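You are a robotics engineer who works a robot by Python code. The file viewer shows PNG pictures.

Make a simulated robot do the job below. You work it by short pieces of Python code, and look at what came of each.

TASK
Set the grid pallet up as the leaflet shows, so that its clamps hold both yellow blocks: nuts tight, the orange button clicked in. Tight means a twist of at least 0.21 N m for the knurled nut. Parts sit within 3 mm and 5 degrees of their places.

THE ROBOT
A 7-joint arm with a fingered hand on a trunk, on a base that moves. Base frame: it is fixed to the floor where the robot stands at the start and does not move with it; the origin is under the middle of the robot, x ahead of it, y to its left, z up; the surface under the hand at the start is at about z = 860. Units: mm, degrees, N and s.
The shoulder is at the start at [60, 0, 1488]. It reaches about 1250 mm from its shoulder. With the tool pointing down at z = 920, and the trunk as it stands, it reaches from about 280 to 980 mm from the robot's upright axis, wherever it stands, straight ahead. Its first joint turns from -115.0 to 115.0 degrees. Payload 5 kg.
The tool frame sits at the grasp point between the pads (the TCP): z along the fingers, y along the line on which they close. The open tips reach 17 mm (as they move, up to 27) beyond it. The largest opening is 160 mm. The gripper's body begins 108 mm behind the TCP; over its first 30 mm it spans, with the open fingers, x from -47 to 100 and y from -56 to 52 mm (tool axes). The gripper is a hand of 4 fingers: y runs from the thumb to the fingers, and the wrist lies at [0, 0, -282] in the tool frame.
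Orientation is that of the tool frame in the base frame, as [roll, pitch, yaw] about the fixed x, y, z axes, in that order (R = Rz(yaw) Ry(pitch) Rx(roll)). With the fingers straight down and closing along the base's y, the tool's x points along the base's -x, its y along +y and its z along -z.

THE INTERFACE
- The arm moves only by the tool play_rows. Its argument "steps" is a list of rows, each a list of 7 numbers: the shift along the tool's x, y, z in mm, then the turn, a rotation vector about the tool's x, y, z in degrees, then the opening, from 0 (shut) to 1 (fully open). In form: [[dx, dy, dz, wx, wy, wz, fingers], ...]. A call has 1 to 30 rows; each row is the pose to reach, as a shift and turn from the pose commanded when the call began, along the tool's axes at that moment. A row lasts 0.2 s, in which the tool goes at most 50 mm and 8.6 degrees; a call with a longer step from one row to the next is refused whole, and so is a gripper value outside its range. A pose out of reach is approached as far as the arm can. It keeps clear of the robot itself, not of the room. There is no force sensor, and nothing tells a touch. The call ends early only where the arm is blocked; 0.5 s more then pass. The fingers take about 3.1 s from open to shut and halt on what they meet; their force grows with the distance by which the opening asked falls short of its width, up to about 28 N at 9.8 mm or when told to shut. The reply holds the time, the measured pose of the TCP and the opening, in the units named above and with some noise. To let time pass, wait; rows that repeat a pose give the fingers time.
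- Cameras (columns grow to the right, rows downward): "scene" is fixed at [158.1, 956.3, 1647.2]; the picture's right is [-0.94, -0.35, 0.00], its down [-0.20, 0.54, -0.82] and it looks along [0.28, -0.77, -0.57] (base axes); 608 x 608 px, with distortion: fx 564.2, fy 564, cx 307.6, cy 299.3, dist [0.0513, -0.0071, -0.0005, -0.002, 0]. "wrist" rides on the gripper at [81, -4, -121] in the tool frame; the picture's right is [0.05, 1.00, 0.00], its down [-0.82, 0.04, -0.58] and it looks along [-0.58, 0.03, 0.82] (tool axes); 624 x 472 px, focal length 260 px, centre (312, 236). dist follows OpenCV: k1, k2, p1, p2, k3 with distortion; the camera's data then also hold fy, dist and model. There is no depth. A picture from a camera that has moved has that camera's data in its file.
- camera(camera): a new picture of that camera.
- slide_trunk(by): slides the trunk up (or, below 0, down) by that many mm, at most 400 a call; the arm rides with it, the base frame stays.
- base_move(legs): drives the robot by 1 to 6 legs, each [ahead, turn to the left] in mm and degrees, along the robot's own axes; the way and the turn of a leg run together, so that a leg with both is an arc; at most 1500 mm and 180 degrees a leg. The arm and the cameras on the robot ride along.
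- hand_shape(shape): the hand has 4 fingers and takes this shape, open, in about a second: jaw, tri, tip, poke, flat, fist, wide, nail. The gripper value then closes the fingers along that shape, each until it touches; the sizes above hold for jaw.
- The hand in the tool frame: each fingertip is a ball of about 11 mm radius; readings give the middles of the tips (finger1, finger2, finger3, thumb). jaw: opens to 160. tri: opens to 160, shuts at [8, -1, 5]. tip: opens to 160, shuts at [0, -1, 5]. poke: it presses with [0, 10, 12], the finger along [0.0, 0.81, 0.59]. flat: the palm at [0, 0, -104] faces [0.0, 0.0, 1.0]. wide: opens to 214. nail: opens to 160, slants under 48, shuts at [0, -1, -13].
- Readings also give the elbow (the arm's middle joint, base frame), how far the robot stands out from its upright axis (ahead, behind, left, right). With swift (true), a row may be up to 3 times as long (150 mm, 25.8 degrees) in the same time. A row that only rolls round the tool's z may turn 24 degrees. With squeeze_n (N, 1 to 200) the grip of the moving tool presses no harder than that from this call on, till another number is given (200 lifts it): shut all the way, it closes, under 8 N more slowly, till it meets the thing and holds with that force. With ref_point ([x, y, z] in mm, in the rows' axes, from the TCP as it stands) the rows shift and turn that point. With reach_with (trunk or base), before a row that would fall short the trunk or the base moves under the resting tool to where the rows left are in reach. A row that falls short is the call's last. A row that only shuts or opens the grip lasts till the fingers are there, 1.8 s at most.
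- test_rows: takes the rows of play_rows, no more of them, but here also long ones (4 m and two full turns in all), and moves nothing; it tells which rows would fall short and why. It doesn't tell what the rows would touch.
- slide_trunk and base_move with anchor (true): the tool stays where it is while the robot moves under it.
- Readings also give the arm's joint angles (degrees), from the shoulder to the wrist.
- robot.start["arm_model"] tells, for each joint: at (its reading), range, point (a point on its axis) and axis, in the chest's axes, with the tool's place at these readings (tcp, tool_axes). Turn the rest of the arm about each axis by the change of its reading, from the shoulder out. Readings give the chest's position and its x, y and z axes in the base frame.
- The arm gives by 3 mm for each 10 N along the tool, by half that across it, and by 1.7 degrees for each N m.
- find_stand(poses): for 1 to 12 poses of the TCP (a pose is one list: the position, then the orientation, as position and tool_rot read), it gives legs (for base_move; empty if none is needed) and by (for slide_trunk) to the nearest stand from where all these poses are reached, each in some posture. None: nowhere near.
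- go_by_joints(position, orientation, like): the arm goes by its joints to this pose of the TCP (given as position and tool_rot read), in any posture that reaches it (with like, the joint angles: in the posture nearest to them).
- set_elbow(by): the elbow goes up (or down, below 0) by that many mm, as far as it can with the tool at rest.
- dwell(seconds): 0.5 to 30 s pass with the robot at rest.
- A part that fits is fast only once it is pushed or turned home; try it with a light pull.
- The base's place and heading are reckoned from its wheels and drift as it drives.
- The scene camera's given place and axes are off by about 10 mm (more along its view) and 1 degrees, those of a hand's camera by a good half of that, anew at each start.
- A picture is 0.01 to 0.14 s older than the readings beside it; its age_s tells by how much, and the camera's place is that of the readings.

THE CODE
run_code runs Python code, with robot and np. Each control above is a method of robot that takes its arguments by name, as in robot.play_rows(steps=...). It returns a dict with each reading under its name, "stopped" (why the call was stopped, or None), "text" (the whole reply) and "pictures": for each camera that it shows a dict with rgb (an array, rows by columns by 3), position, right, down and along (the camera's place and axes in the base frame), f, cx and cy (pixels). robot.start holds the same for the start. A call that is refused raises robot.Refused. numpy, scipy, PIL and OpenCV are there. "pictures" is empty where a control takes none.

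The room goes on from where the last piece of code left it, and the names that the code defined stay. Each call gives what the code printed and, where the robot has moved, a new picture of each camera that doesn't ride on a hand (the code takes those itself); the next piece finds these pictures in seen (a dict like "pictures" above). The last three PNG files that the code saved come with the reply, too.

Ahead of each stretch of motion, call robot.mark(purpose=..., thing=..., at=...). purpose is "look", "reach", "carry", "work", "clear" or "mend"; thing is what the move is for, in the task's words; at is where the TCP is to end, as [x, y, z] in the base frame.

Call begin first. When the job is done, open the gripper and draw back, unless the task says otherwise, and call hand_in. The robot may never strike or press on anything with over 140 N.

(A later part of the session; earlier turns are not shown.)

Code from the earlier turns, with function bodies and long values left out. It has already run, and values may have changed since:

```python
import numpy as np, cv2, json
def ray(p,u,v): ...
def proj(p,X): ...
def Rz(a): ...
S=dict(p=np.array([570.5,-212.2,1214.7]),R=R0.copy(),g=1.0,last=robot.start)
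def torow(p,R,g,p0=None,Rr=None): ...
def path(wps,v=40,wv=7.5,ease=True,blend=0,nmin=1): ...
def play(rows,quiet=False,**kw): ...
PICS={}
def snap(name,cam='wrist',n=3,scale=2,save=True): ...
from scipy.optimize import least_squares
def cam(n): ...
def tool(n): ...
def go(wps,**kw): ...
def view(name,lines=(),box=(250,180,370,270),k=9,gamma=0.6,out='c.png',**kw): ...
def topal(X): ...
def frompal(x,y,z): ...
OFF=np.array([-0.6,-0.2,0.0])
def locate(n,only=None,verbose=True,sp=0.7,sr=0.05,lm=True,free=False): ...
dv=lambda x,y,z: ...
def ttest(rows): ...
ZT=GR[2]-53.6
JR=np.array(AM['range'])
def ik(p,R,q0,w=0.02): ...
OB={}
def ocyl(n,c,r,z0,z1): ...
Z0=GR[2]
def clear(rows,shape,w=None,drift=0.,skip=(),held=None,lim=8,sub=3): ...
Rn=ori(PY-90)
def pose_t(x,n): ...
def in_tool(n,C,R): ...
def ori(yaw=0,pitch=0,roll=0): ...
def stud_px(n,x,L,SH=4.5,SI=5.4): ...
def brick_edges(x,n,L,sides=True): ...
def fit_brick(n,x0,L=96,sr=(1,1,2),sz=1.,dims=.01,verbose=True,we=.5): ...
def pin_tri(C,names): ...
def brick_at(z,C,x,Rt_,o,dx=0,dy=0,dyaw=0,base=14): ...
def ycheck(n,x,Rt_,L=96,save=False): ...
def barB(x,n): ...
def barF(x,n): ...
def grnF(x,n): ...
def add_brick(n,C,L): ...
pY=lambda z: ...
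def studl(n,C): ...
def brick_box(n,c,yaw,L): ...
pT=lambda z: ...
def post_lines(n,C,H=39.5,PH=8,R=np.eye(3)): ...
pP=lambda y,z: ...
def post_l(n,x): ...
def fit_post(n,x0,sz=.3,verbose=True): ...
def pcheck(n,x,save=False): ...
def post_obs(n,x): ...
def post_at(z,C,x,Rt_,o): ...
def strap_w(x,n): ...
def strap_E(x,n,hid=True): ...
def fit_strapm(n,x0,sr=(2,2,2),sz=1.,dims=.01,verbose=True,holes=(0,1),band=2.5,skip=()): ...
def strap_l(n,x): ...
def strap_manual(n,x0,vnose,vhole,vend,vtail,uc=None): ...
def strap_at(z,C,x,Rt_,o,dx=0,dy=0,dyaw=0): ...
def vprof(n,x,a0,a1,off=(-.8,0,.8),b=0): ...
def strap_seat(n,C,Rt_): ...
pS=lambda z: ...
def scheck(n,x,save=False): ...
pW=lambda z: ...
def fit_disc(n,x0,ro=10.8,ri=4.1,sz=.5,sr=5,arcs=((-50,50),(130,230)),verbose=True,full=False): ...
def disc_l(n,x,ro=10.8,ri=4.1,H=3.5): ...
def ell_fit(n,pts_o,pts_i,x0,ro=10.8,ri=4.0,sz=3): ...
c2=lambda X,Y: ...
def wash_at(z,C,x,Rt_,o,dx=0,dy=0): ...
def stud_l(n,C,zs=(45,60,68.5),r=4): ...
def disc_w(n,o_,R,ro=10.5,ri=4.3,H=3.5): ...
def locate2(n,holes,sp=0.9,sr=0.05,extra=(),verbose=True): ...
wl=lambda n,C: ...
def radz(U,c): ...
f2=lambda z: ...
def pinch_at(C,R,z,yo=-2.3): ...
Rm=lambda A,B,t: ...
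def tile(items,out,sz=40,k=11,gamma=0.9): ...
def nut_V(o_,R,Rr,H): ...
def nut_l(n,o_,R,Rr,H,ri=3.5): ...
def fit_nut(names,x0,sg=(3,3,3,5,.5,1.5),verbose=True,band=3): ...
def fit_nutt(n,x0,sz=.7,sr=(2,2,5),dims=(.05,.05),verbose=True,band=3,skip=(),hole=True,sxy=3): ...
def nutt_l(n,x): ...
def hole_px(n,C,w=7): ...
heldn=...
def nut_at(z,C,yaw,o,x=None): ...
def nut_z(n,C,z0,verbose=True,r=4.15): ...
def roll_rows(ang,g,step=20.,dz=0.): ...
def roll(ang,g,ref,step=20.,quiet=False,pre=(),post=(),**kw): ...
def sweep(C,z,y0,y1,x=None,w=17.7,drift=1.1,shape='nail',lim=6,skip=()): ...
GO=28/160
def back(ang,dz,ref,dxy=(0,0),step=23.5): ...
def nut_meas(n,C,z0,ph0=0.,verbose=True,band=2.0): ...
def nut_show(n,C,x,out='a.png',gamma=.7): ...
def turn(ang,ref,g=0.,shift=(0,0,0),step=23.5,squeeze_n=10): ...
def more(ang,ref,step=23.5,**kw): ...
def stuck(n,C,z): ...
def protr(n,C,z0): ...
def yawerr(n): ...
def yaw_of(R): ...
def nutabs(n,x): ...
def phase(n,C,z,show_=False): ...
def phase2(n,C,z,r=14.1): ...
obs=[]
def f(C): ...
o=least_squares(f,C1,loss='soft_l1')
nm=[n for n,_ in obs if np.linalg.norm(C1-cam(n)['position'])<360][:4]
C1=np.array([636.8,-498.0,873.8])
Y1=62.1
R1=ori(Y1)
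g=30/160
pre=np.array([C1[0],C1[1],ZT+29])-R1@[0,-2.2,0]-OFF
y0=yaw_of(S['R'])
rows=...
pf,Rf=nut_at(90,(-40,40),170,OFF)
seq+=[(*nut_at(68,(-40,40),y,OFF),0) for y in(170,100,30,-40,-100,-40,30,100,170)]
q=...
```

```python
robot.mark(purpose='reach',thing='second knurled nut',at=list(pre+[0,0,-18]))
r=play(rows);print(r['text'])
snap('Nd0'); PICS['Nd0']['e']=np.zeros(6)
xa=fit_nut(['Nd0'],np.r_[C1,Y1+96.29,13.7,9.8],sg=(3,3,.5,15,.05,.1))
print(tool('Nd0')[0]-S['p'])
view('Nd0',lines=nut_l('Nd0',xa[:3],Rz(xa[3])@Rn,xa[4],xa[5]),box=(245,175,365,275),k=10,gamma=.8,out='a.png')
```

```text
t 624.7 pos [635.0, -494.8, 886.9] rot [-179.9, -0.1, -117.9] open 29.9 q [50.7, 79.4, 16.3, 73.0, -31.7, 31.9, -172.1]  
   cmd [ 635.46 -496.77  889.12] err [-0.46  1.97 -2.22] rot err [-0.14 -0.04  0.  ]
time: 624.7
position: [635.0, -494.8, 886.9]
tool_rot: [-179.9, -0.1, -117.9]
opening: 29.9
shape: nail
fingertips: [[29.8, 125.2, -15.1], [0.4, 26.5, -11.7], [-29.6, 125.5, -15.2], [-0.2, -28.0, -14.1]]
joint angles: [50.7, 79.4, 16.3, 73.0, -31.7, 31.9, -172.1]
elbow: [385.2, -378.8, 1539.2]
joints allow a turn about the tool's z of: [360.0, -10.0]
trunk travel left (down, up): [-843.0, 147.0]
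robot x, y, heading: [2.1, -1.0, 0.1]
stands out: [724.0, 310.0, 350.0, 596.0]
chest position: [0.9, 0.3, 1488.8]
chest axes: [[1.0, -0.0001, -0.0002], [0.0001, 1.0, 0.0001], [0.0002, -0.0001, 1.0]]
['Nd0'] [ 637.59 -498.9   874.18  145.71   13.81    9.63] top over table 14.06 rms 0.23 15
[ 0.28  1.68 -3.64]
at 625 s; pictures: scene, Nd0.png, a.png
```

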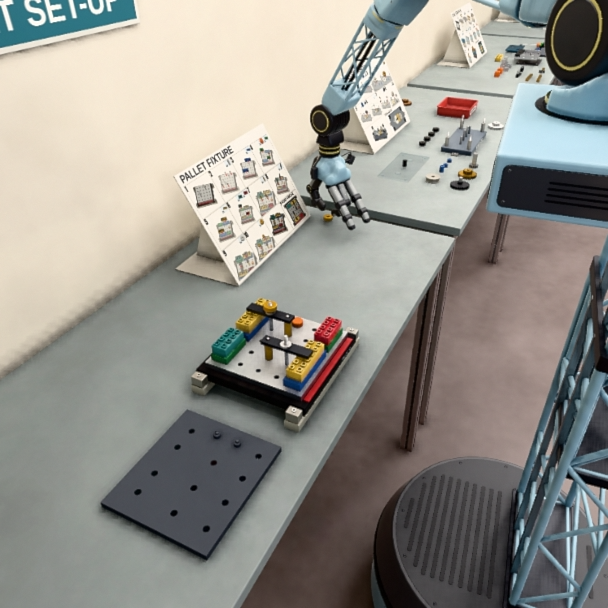

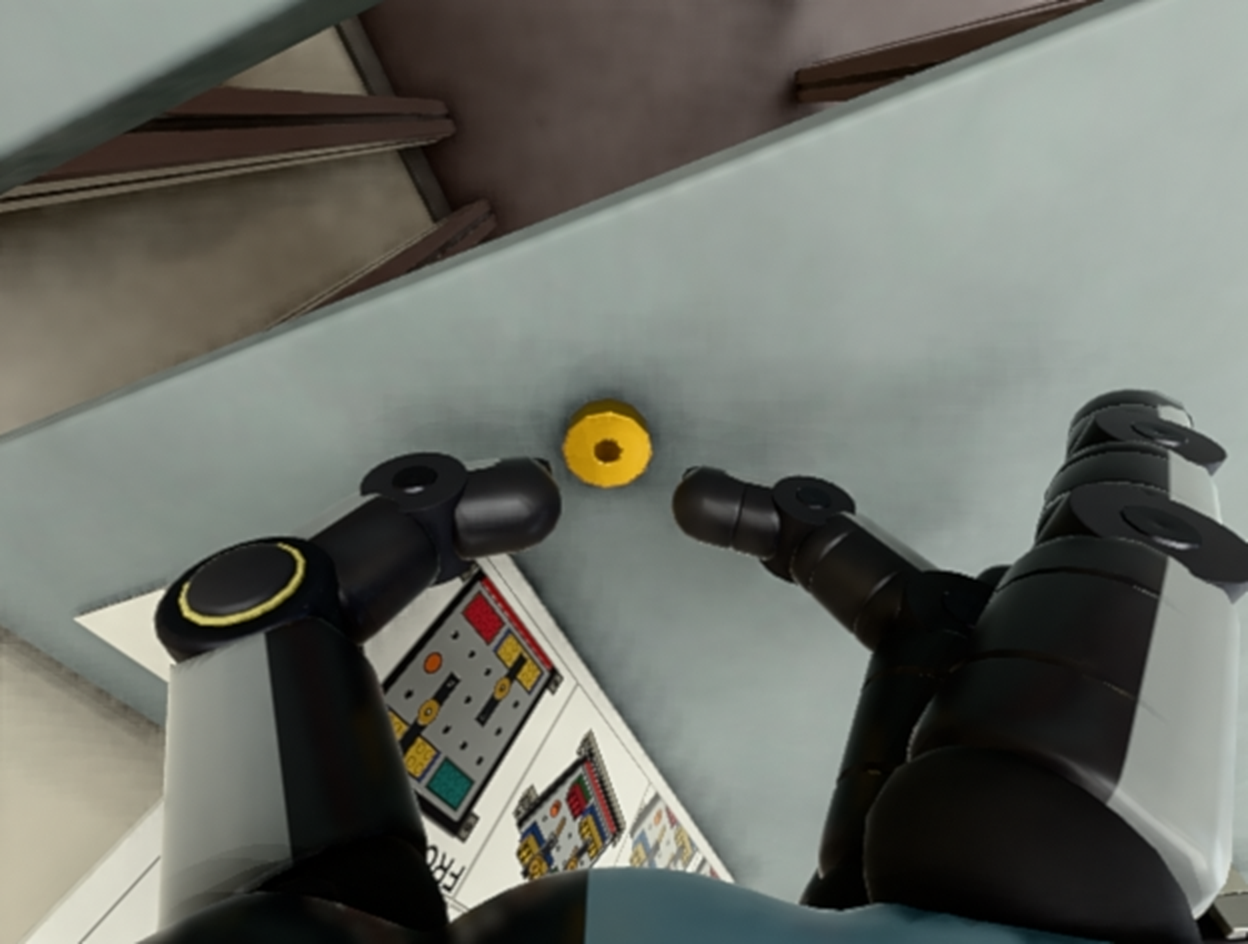

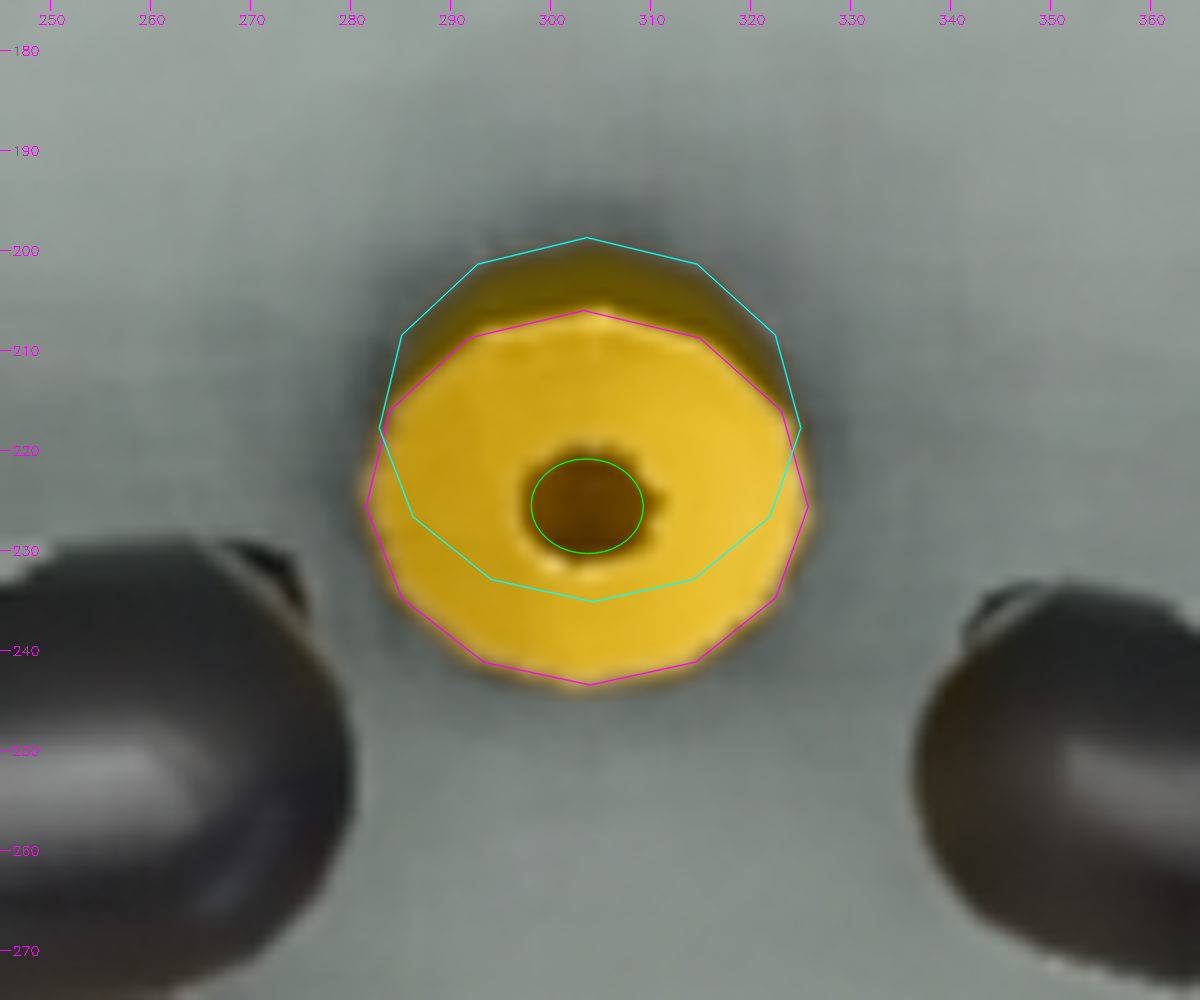

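```python
c=topal(xa[:3]);ph=phase2('Nd0',c[:2],c[2],r=13.9);print(ph,yaw_of(tool('Nd0')[1]))
for p0 in(140,143): print(fit_nut(['Nd0'],np.r_[xa[:3],p0,13.7,9.8],sg=(3,3,.5,15,.2,.1),band=1.5))
```

```text
(np.float64(-13.5), np.float64(46.9), np.float64(206.5)) 62.05272774261298
['Nd0'] [ 637.64 -498.84  874.09  142.17   13.84    9.58] top over table 13.97 rms 0.18 16
[ 637.64 -498.84  874.09  142.17   13.84    9.58]
['Nd0'] [ 637.64 -498.83  874.09  142.21   13.84    9.58] top over table 13.97 rms 0.18 16
[ 637.64 -498.83  874.09  142.21   13.84    9.58]
at 625 s; pictures: none, as the robot has not moved
```

```python
C1=np.array([637.6,-498.85,873.9]);Y1=45.8;R1=ori(Y1)
o=tool('Nd0')[0]-S['p']
tg=C1-[0,0,3.5]-R1@[0,-2.0,0]-(.3*o+.7*np.array([0,0,-.5]))
go([(tg+[0,0,9],R1,g),(tg,R1,g)],v=7,wv=7)
snap('Nd1',save=False); PICS['Nd1']['e']=np.zeros(6)
x4=fit_nutt('Nd1',np.r_[in_tool('Nd1',C1,R1),13.8,9.8],sr=(.2,.2,3),dims=(.1,.05))
print(S['last']['fingertips'],tool('Nd1')[0][2]-ZT,tool('Nd1')[0]-S['p'])
view('Nd1',lines=nutt_l('Nd1',x4),box=(245,185,365,285),k=10,gamma=.8,out='a.png')
```

```text
t 626.3 pos [636.2, -497.3, 870.1] rot [-180.0, -0.2, -134.2] open 29.9 q [51.6, 81.8, 18.1, 70.7, -34.9, 32.8, -154.2]  
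   cmd [ 636.08 -497.96  871.84] err [ 0.12  0.66 -1.74] rot err [-0.14  0.14  0.  ]
Nd1 [ 0.94 -1.11 -4.44 -0.04 -0.37 -0.05 13.98  9.78] rms 0.12 15
[[29.8, 125.2, -15.1], [0.4, 26.5, -11.7], [-29.6, 125.5, -15.2], [-0.2, -28.0, -14.1]] 9.486015983723291 [ 0.91 -0.2  -2.24]
at 626 s; pictures: scene, a.png
```

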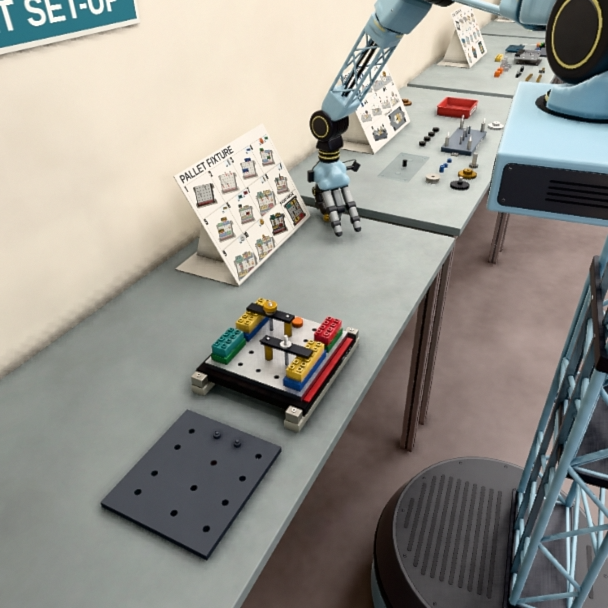

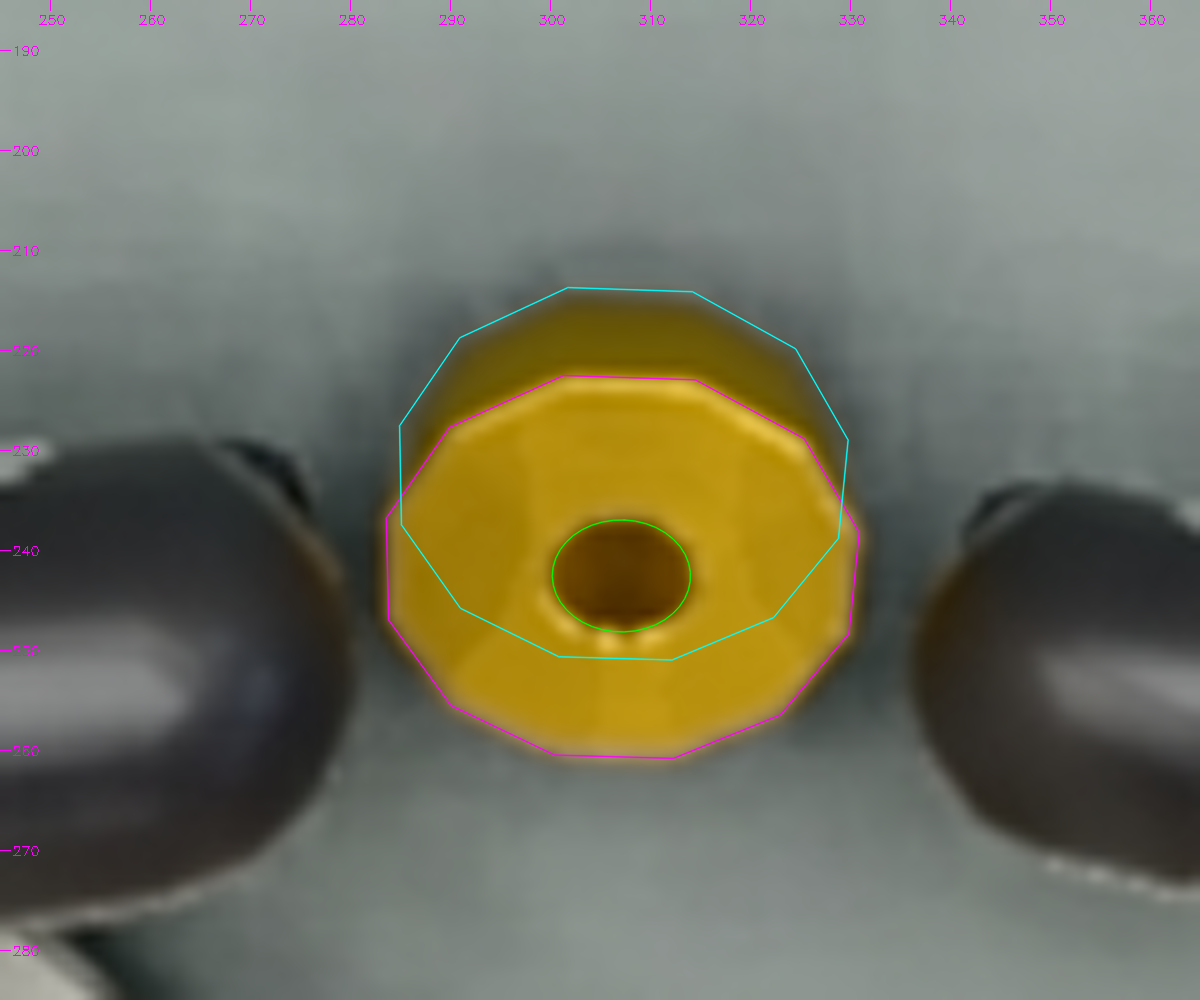

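```python
p1=S['p']+R1@np.array([0.8,0.2,-0.4])
r=play([(p1,R1,g),(p1,R1,0)],squeeze_n=10);print(r['fingertips'])
robot.mark(purpose='carry',thing='second knurled nut to the front stud',at=list(frompal(-40,40,85)))
go([(p1+[0,0,24],R1,0)],v=8,ease=False)
print(S['last']['fingertips'])
snap('Nd2',save=False); PICS['Nd2']['e']=np.zeros(6)
xd=fit_nutt('Nd2',np.r_[0,-1.5,-3.3,0,0,0,13.98,9.8],sz=.4,sr=(2,2,5),skip=.8,dims=(.1,.05))
view('Nd2',lines=nutt_l('Nd2',xd),box=(245,185,365,285),k=10,gamma=.8,out='a.png')
OB.pop('nut1',None)
xN=np.r_[xd[:3],0,0,0]
YS=176.
pf,Rf=nut_at(89,(-40,40),YS,OFF)
rows=path([(S['p']+[-20,45,45],ori(55),0),(frompal(-10,-170,106),ori(125),0),(pf+[0,-14,16],ori(YS-2),0),(pf,Rf,0)],v=42,wv=7.8,blend=0.8)
print(len(rows));clear(rows,'nail',w=17.7,drift=1.1,held=heldn,lim=18);print(ttest(rows))
sweep((-40,40),70,YS,YS-275,skip=('stud1',));sweep((-40,40),64.5,168,-102,skip=('stud1',))
```

```text
t 628.0 pos [636.2, -498.9, 870.9] rot [-180.0, -0.2, -134.2] open 17.7 q [51.6, 81.7, 18.0, 70.8, -34.9, 32.8, -154.3]  
   cmd [ 635.38 -498.39  872.24] err [ 0.82 -0.51 -1.34] rot err [-0.14  0.14  0.  ]
[[30.0, 112.3, -5.7], [-0.1, 19.3, -12.3], [-30.2, 112.1, -4.4], [-0.6, -23.9, -14.1]]
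t 629.1 pos [634.8, -499.6, 895.3] rot [-180.0, -0.2, -134.2] open 17.4 q [52.1, 79.2, 18.3, 73.1, -34.8, 33.1, -154.0]  
   cmd [ 635.38 -498.39  896.24] err [-0.58 -1.21 -0.94] rot err [-0.14  0.14  0.  ]
[[30.2, 96.5, 4.4], [-0.5, 18.8, -10.7], [-29.7, 97.3, 3.9], [-0.6, -23.9, -14.1]]
Nd2 [-0.11 -1.89 -3.01 -0.32 -2.7   0.7  13.62  9.79] rms 0.11 9
21
clear: stud1-held 7.8@20
every row is in reach
clear: strapB-f10 5.2@0
clear: strapB-f10 5.9@0
at 629 s; pictures: scene, a.png
```

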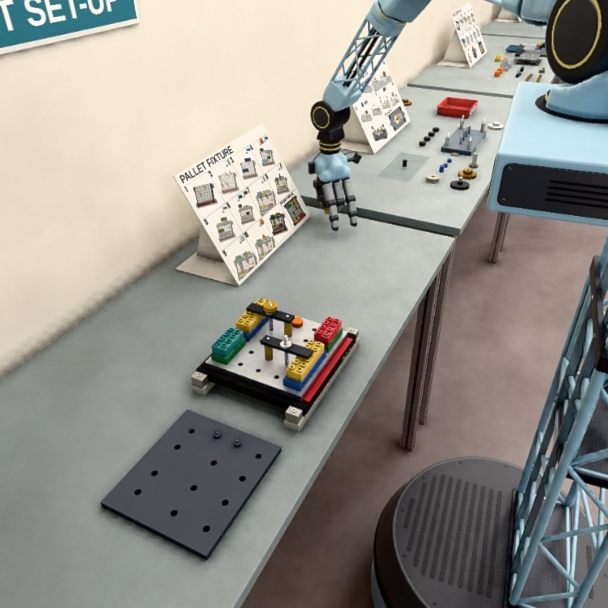

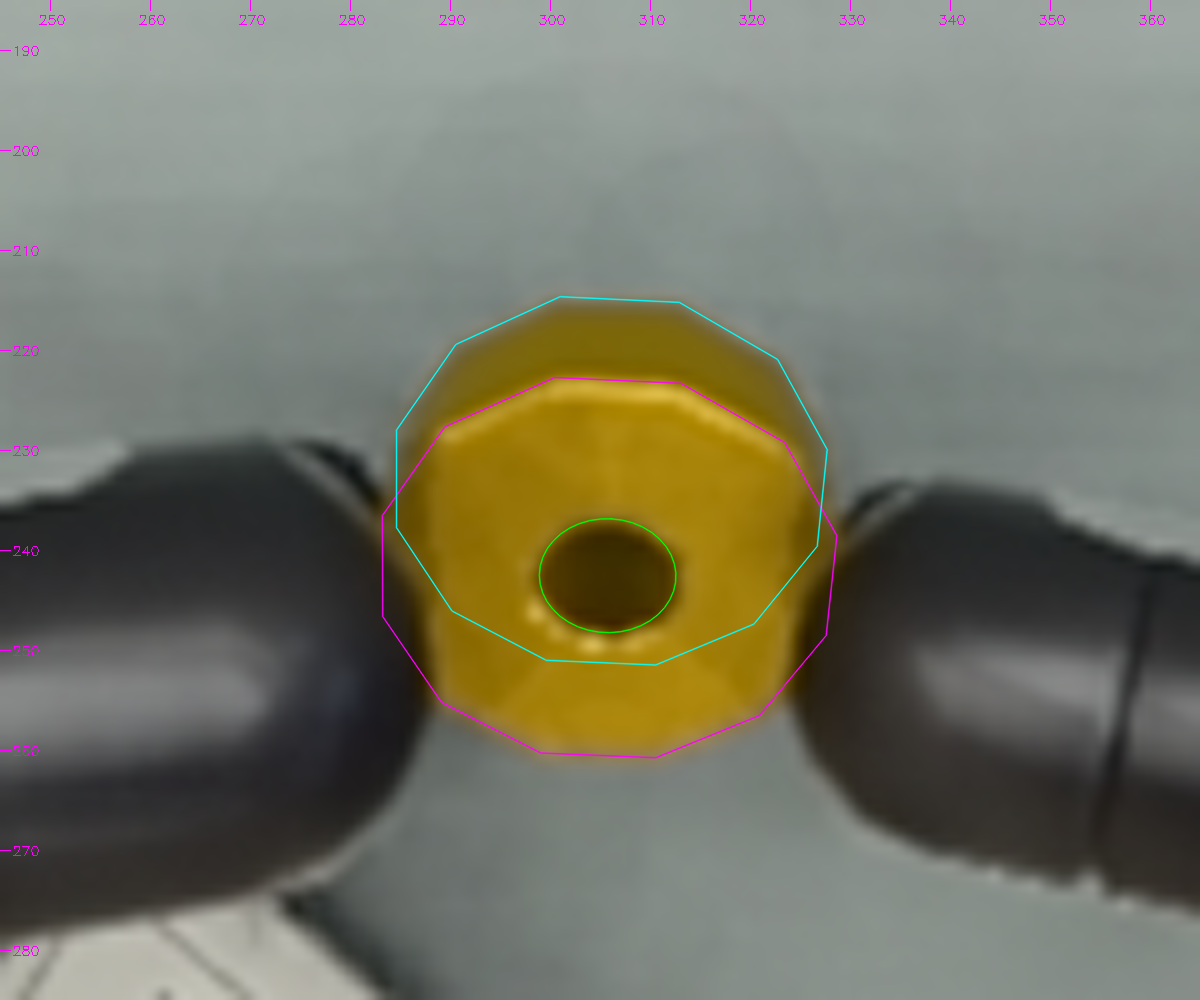

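```python
robot.mark(purpose='carry',thing='second knurled nut onto the front stud',at=list(pf+[0,0,-19]))
r=play(rows,squeeze_n=10);print(r['text'])
snap('Nd3'); locate('Nd3')
c=topal(pose_t(xd,'Nd3')[0]);print(c);nut_z('Nd3',(-40,40),c[2])
view('Nd3',lines=nutt_l('Nd3',xd)+stud_l('Nd3',(-40,40),zs=(50.4,68.5)),box=(255,185,355,275),k=10,gamma=.8,out='a.png')
```

```text
t 634.6 pos [482.4, 197.8, 1000.6] rot [180.0, 0.0, -4.2] open 17.3 q [-38.8, 56.0, -14.7, 126.4, -83.2, -12.2, -152.4]  
   cmd [483.17 197.9  999.71] err [-0.77 -0.1   0.89] rot err [-0.   0.  -0.2]
time: 634.6
position: [482.4, 197.8, 1000.6]
tool_rot: [180.0, 0.0, -4.2]
opening: 17.3
shape: nail
fingertips: [[30.3, 96.1, 4.5], [-0.5, 18.8, -10.7], [-29.6, 94.5, 4.6], [-0.6, -23.9, -14.1]]
joint angles: [-38.8, 56.0, -14.7, 126.4, -83.2, -12.2, -152.4]
elbow: [411.4, 265.1, 1730.6]
joints allow a turn about the tool's z of: [360.0, -20.0]
trunk travel left (down, up): [-843.0, 147.0]
robot x, y, heading: [2.1, -1.0, 0.1]
stands out: [591.0, 310.0, 352.0, 350.0]
chest position: [0.7, 0.0, 1489.3]
chest axes: [[1.0, 0.0001, 0.0], [-0.0001, 1.0, -0.0003], [0.0, 0.0003, 1.0]]
Nd3 holes 9 [] tool [483.44 197.82 999.67] off [ 0.27 -0.08 -0.03] rot off [ 0.06  0.07 -0.07]
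[-39.14  40.21  88.97]
Nd3 hole px [305.69 243.03] r 4.22 rms 0.15 on axis [-40.01  40.21  88.16]
at 635 s; pictures: scene, Nd3.png, a.png
```

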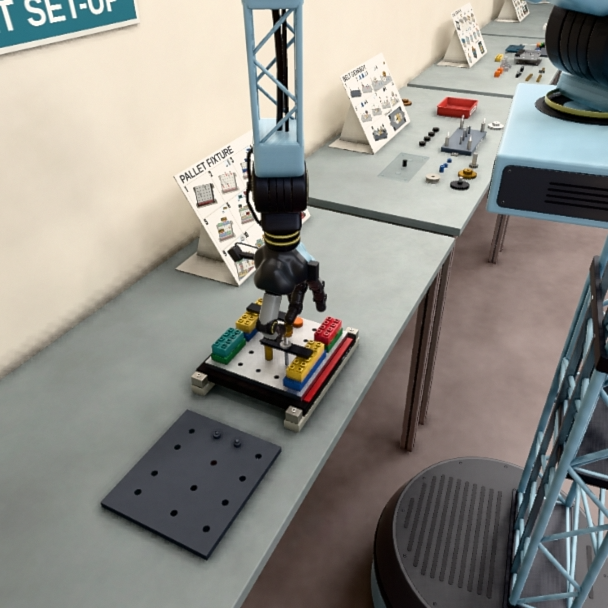

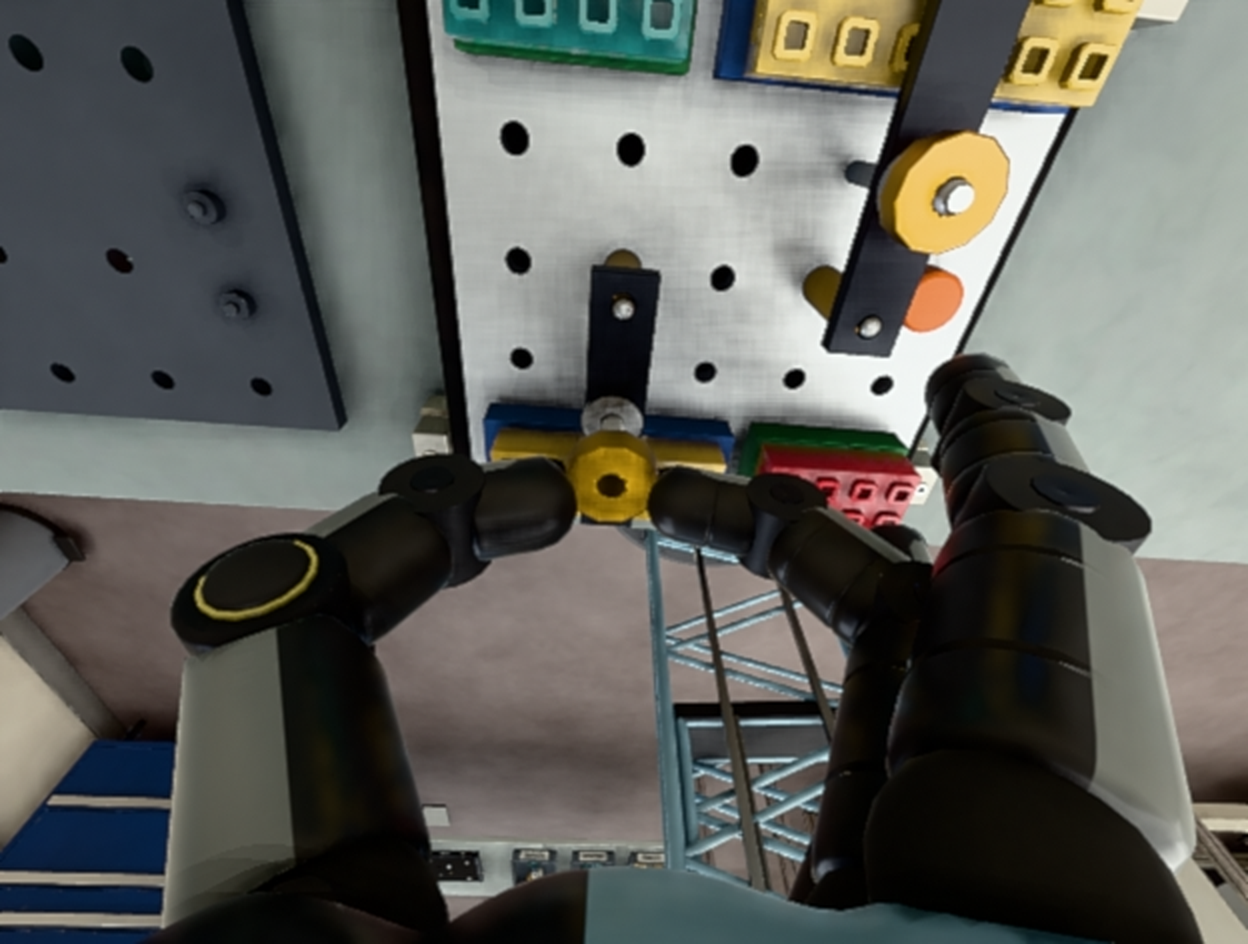

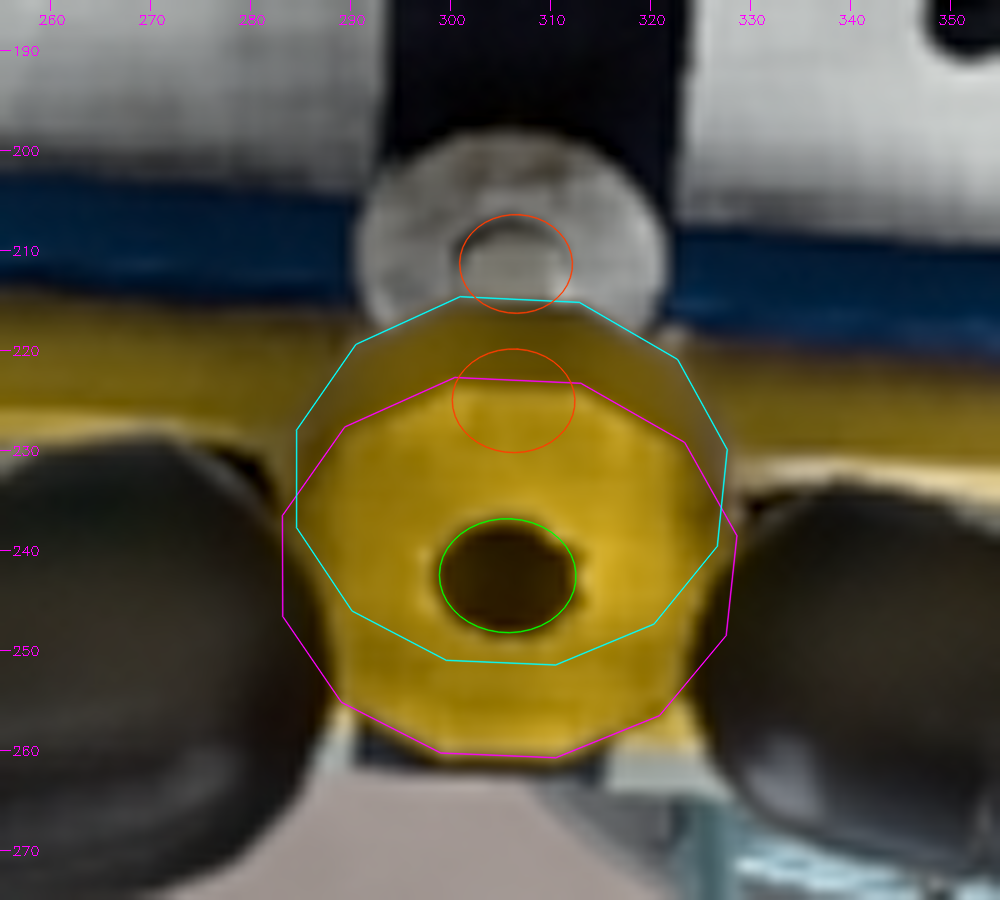

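```python
go([(S['p']+dv(-.4,-.15,-3),S['R'],0),(S['p']+dv(-.4,-.15,-9.5),S['R'],0)],v=2.2,ease=False,squeeze_n=10)
print(S['last']['fingertips'])
snap('Nd4',save=False); locate('Nd4')
c=topal(pose_t(xd,'Nd4')[0]);print(c);nut_z('Nd4',(-40,40),c[2])
view('Nd4',lines=nutt_l('Nd4',xd)+stud_l('Nd4',(-40,40),zs=(50.4,68.5)),box=(255,185,355,275),k=10,gamma=.8,out='a.png')
```

```text
t 635.9 pos [483.0, 197.8, 990.3] rot [179.9, 0.1, -4.2] open 17.3 q [-39.4, 57.4, -15.2, 125.8, -80.1, -13.0, -154.9]  
   cmd [482.75 197.8  990.21] err [0.25 0.   0.09] rot err [-0.09  0.11 -0.2 ]
[[30.3, 96.1, 4.5], [-0.5, 18.8, -10.7], [-29.6, 94.5, 4.6], [-0.6, -23.9, -14.1]]
Nd4 holes 9 [] tool [482.79 197.84 989.2 ] off [ 0.04  0.04 -1.01] rot off [ 0.05  0.14 -0.13]
[-39.78  40.16  78.49]
Nd4 hole px [305.67 243.03] r 4.21 rms 0.12 on axis [-40.01  40.2   78.57]
at 636 s; pictures: scene, a.png
```

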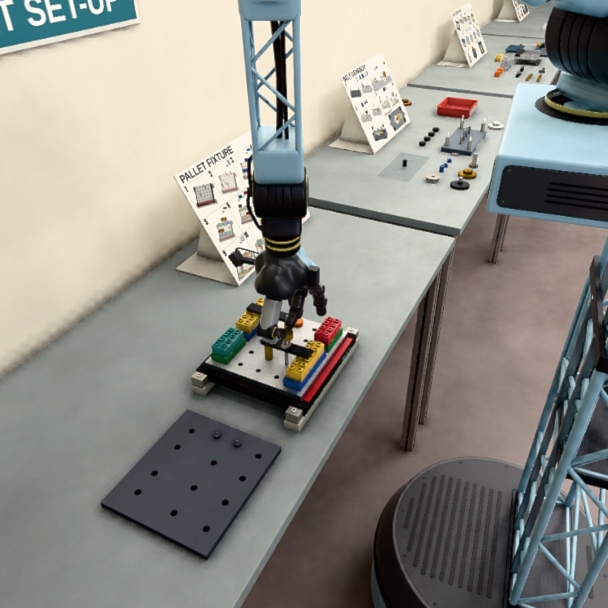

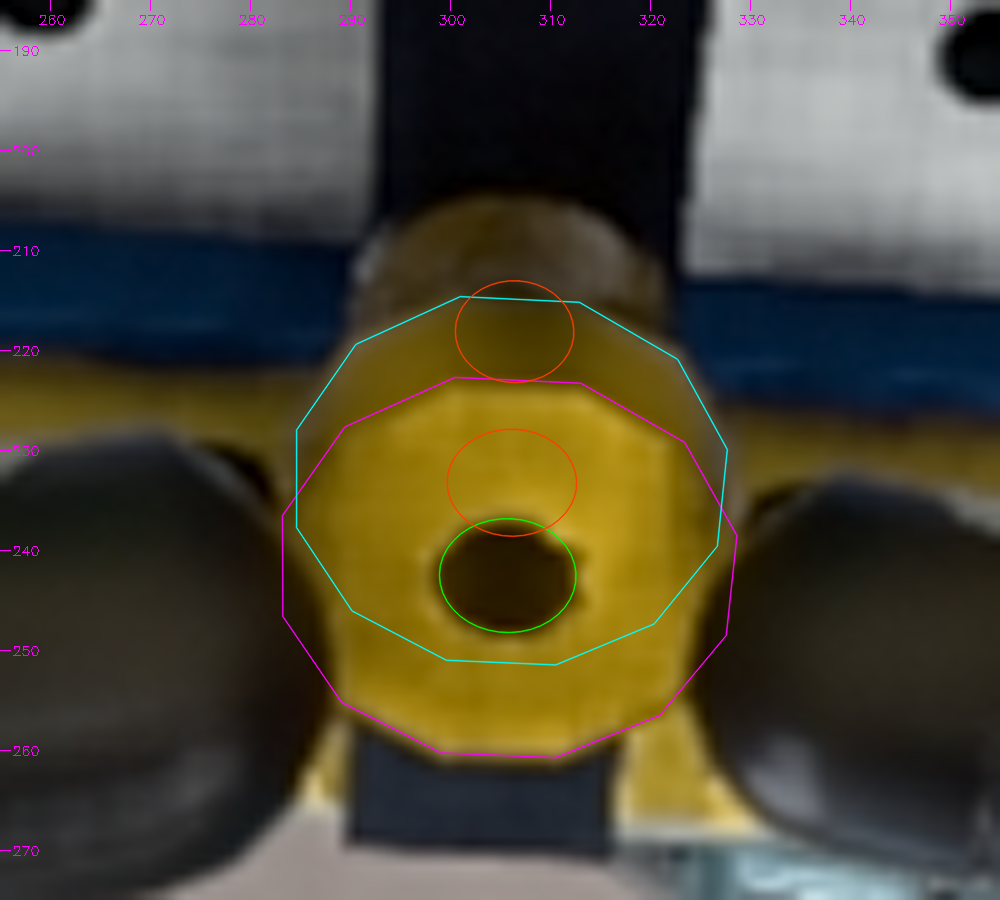

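```python
go([(np.r_[S['p'][:2],978.2],S['R'],0)],v=2.2,ease=False,squeeze_n=10)
print(S['last']['fingertips'])
snap('Nd5',save=False); locate('Nd5')
c=topal(pose_t(xd,'Nd5')[0]);print(c);xm=nut_meas('Nd5',(-40,40),70);print(phase2('Nd5',(-40,40),70))
nut_show('Nd5',(-40,40),xm)
ref=np.array([-.3,-1.85,0.])
print(robot.test_rows(steps=roll_rows(278,0),ref_point=list(map(float,ref)))['text'][:300])
```

```text
t 637.4 pos [482.1, 194.5, 979.7] rot [179.9, 0.0, -4.2] open 13.5 q [-40.3, 59.0, -16.3, 125.4, -76.9, -14.2, -157.8]  
   cmd [482.75 197.8  978.2 ] err [-0.65 -3.3   1.5 ] rot err [-0.1   0.01 -0.2 ]
[[30.3, 96.1, 4.5], [0.5, 14.7, -13.0], [-29.6, 94.5, 4.6], [0.2, -17.5, -16.9]]
Nd5 holes 9 [] tool [482.91 193.63 979.4 ] off [ 0.16 -4.17  1.2 ] rot off [ 0.05  0.04 -0.16]
[-39.2   35.99  68.7 ]
Nd5 top,turn,r [70.1  -0.21 13.89] edges 9 cost 7.1
(np.float64(0.75), np.float64(77.9), np.float64(158.1))
every row is in reach
fingertips at the last pose, as now bent (base frame): [[585.0, 209.0, 973.0], [499.0, 197.0, 991.0], [571.0, 151.0, 974.0], [468.0, 203.0, 995.0]]
at 637 s; pictures: scene, a.png
```

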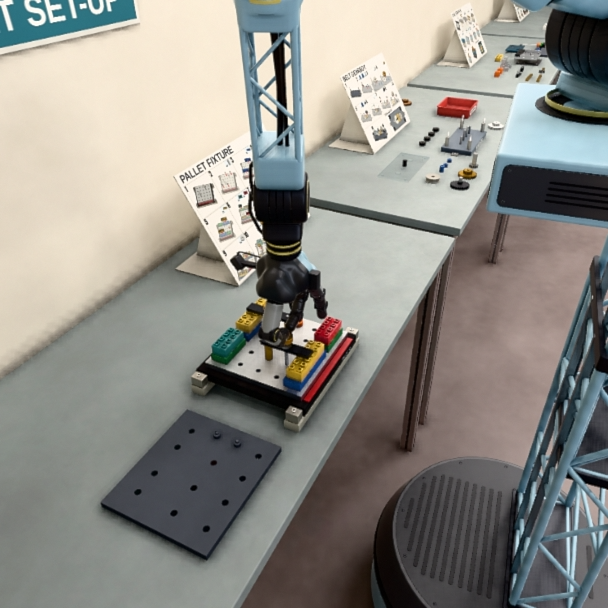

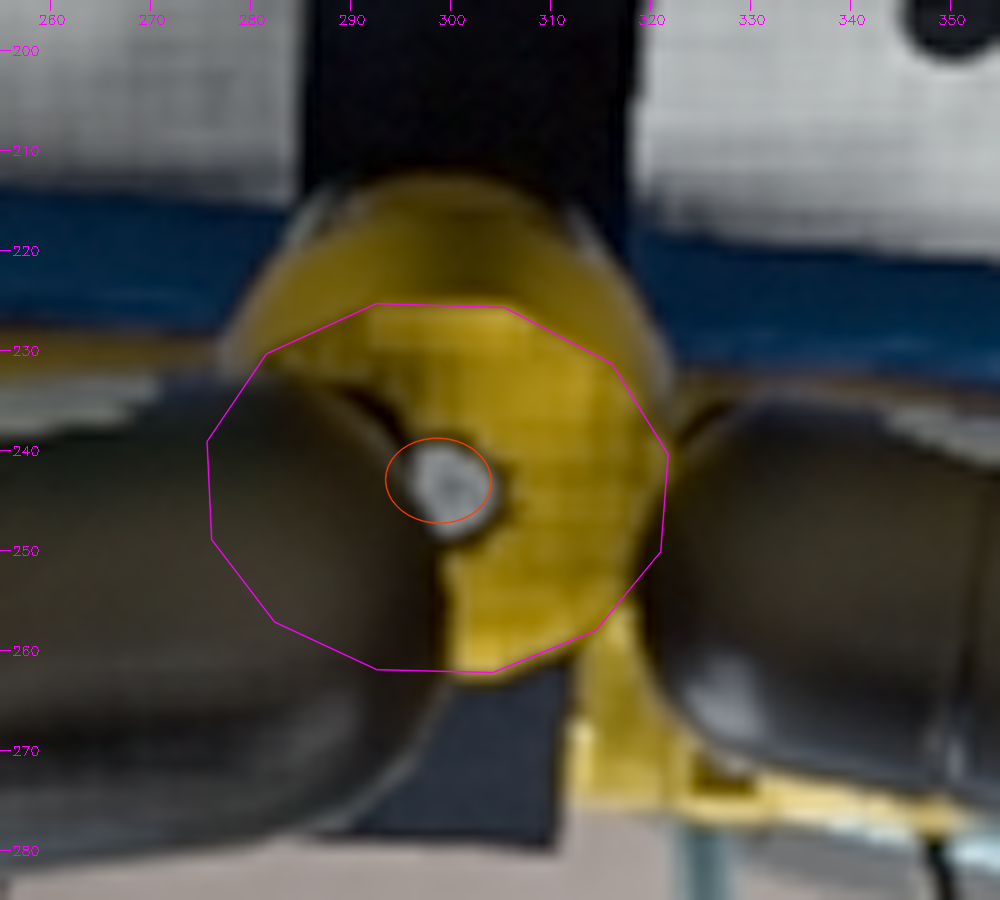

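```python
robot.mark(purpose='mend',thing='grip on the knurled nut on the front stud',at=list(S['p']+[0,0,2]))
p1=S['p']+[0,0,2.0]
play([(p1,S['R'],GO),(p1,S['R'],GO)])
print(S['last']['fingertips'])
n='Nd6';snap(n,save=False); locate(n)
xm=nut_meas(n,(-40,40),70);ph=phase2(n,(-40,40),xm[0]);print(ph)
print(in_tool(n,frompal(-40,40,xm[0]),S['R'])[:3]);nut_show(n,(-40,40),xm)
```

```text
t 638.4 pos [483.2, 197.8, 980.1] rot [180.0, 0.0, -4.1] open 27.0 q [-40.2, 58.8, -16.0, 125.3, -77.4, -14.0, -157.2]  
   cmd [482.75 197.8  980.2 ] err [ 0.45  0.   -0.1 ] rot err [-0.   0.  -0.1]
[[29.7, 123.5, -14.7], [0.2, 25.0, -11.4], [-30.0, 120.3, -11.0], [-0.3, -28.7, -12.4]]
Nd6 holes 9 [] tool [482.81 198.07 979.36] off [ 0.05  0.27 -0.84] rot off [ 0.06  0.09 -0.02]
Nd6 top,turn,r [70.17 -1.21 13.83] edges 12 cost 14.6
(np.float64(0.5), np.float64(106.7), np.float64(219.6))
[-0.33 -1.51 -4.53]
at 638 s; pictures: scene, a.png
```

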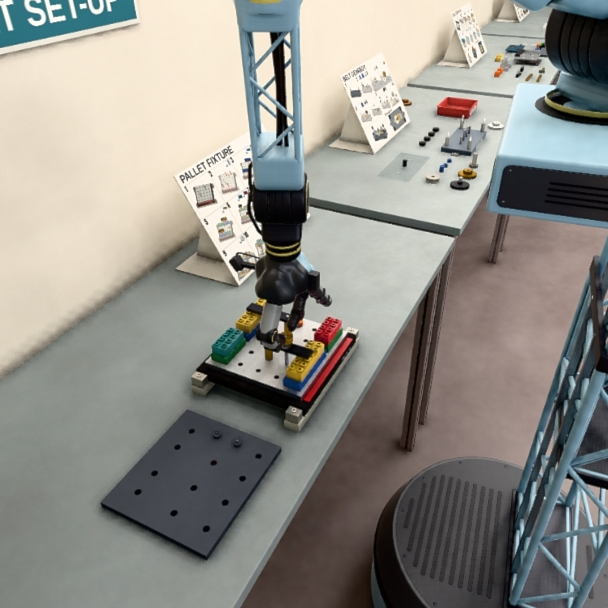

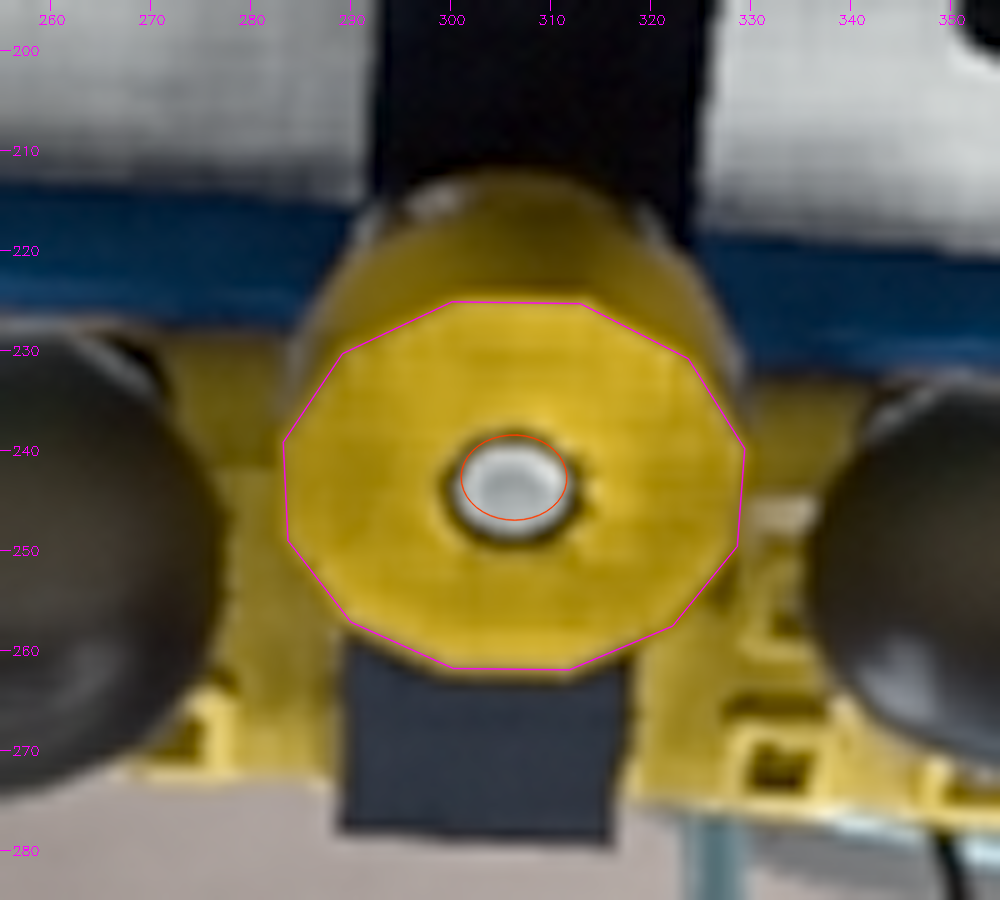

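```python
CF=(-40,40)
robot.mark(purpose='work',thing='knurled nut on the front stud',at=list(S['p']))
turn(278,ref,step=20)
n='Ne1';snap(n,save=False); locate(n);print(phase2(n,CF,69.2),nut_meas(n,CF,69.2,verbose=False).round(2))
nut_show(n,CF,[69.2,0],out='b.png')
ft=S['last']['fingertips']
if S['last']['opening']>15 and abs(tool(n)[0]-S['p'])[:2].max()<2.5:
    back(270,-0.7,ref)
    n='Ne2';snap(n,save=False); locate(n); xm=nut_meas(n,CF,69.2);print(phase2(n,CF,xm[0]))
    print(in_tool(n,frompal(*CF,xm[0]),S['R'])[:3]);nut_show(n,CF,xm)
```

```text
t 642.6 pos [484.2, 200.0, 978.9] rot [-179.8, 0.2, 77.7] open 16.4 q [-23.1, 57.1, 2.1, 124.9, 44.1, -2.5, -7.6]  
   rot err [-0.15  0.24 -0.3 ] [[30.0, 94.6, 3.9], [0.9, 17.8, -10.7], [-29.9, 96.5, 3.7], [-0.3, -24.3, -12.6]]
Ne1 holes 6 [] tool [484.71 199.61 979.39] off [ 0.25  0.04 -0.81] rot off [-0.16  0.32 -0.26]
(np.float64(-0.75), np.float64(96.5), np.float64(231.5)) [69.06 -0.34 13.85]
t 646.9 pos [482.2, 198.0, 979.3] rot [-180.0, -0.1, -11.8] open 28.9 q [-39.2, 58.7, -14.8, 125.3, -76.1, -12.9, -151.1]  
Ne2 holes 8 [] tool [482.7  198.31 978.69] off [ 0.21  0.52 -0.81] rot off [0.07 0.   0.25]
Ne2 top,turn,r [69.24  0.32 13.97] edges 12 cost 12.7
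(np.float64(0.5), np.float64(55.2), np.float64(217.8))
[-0.38 -1.24 -4.27]
at 647 s; pictures: scene, b.png, a.png
```

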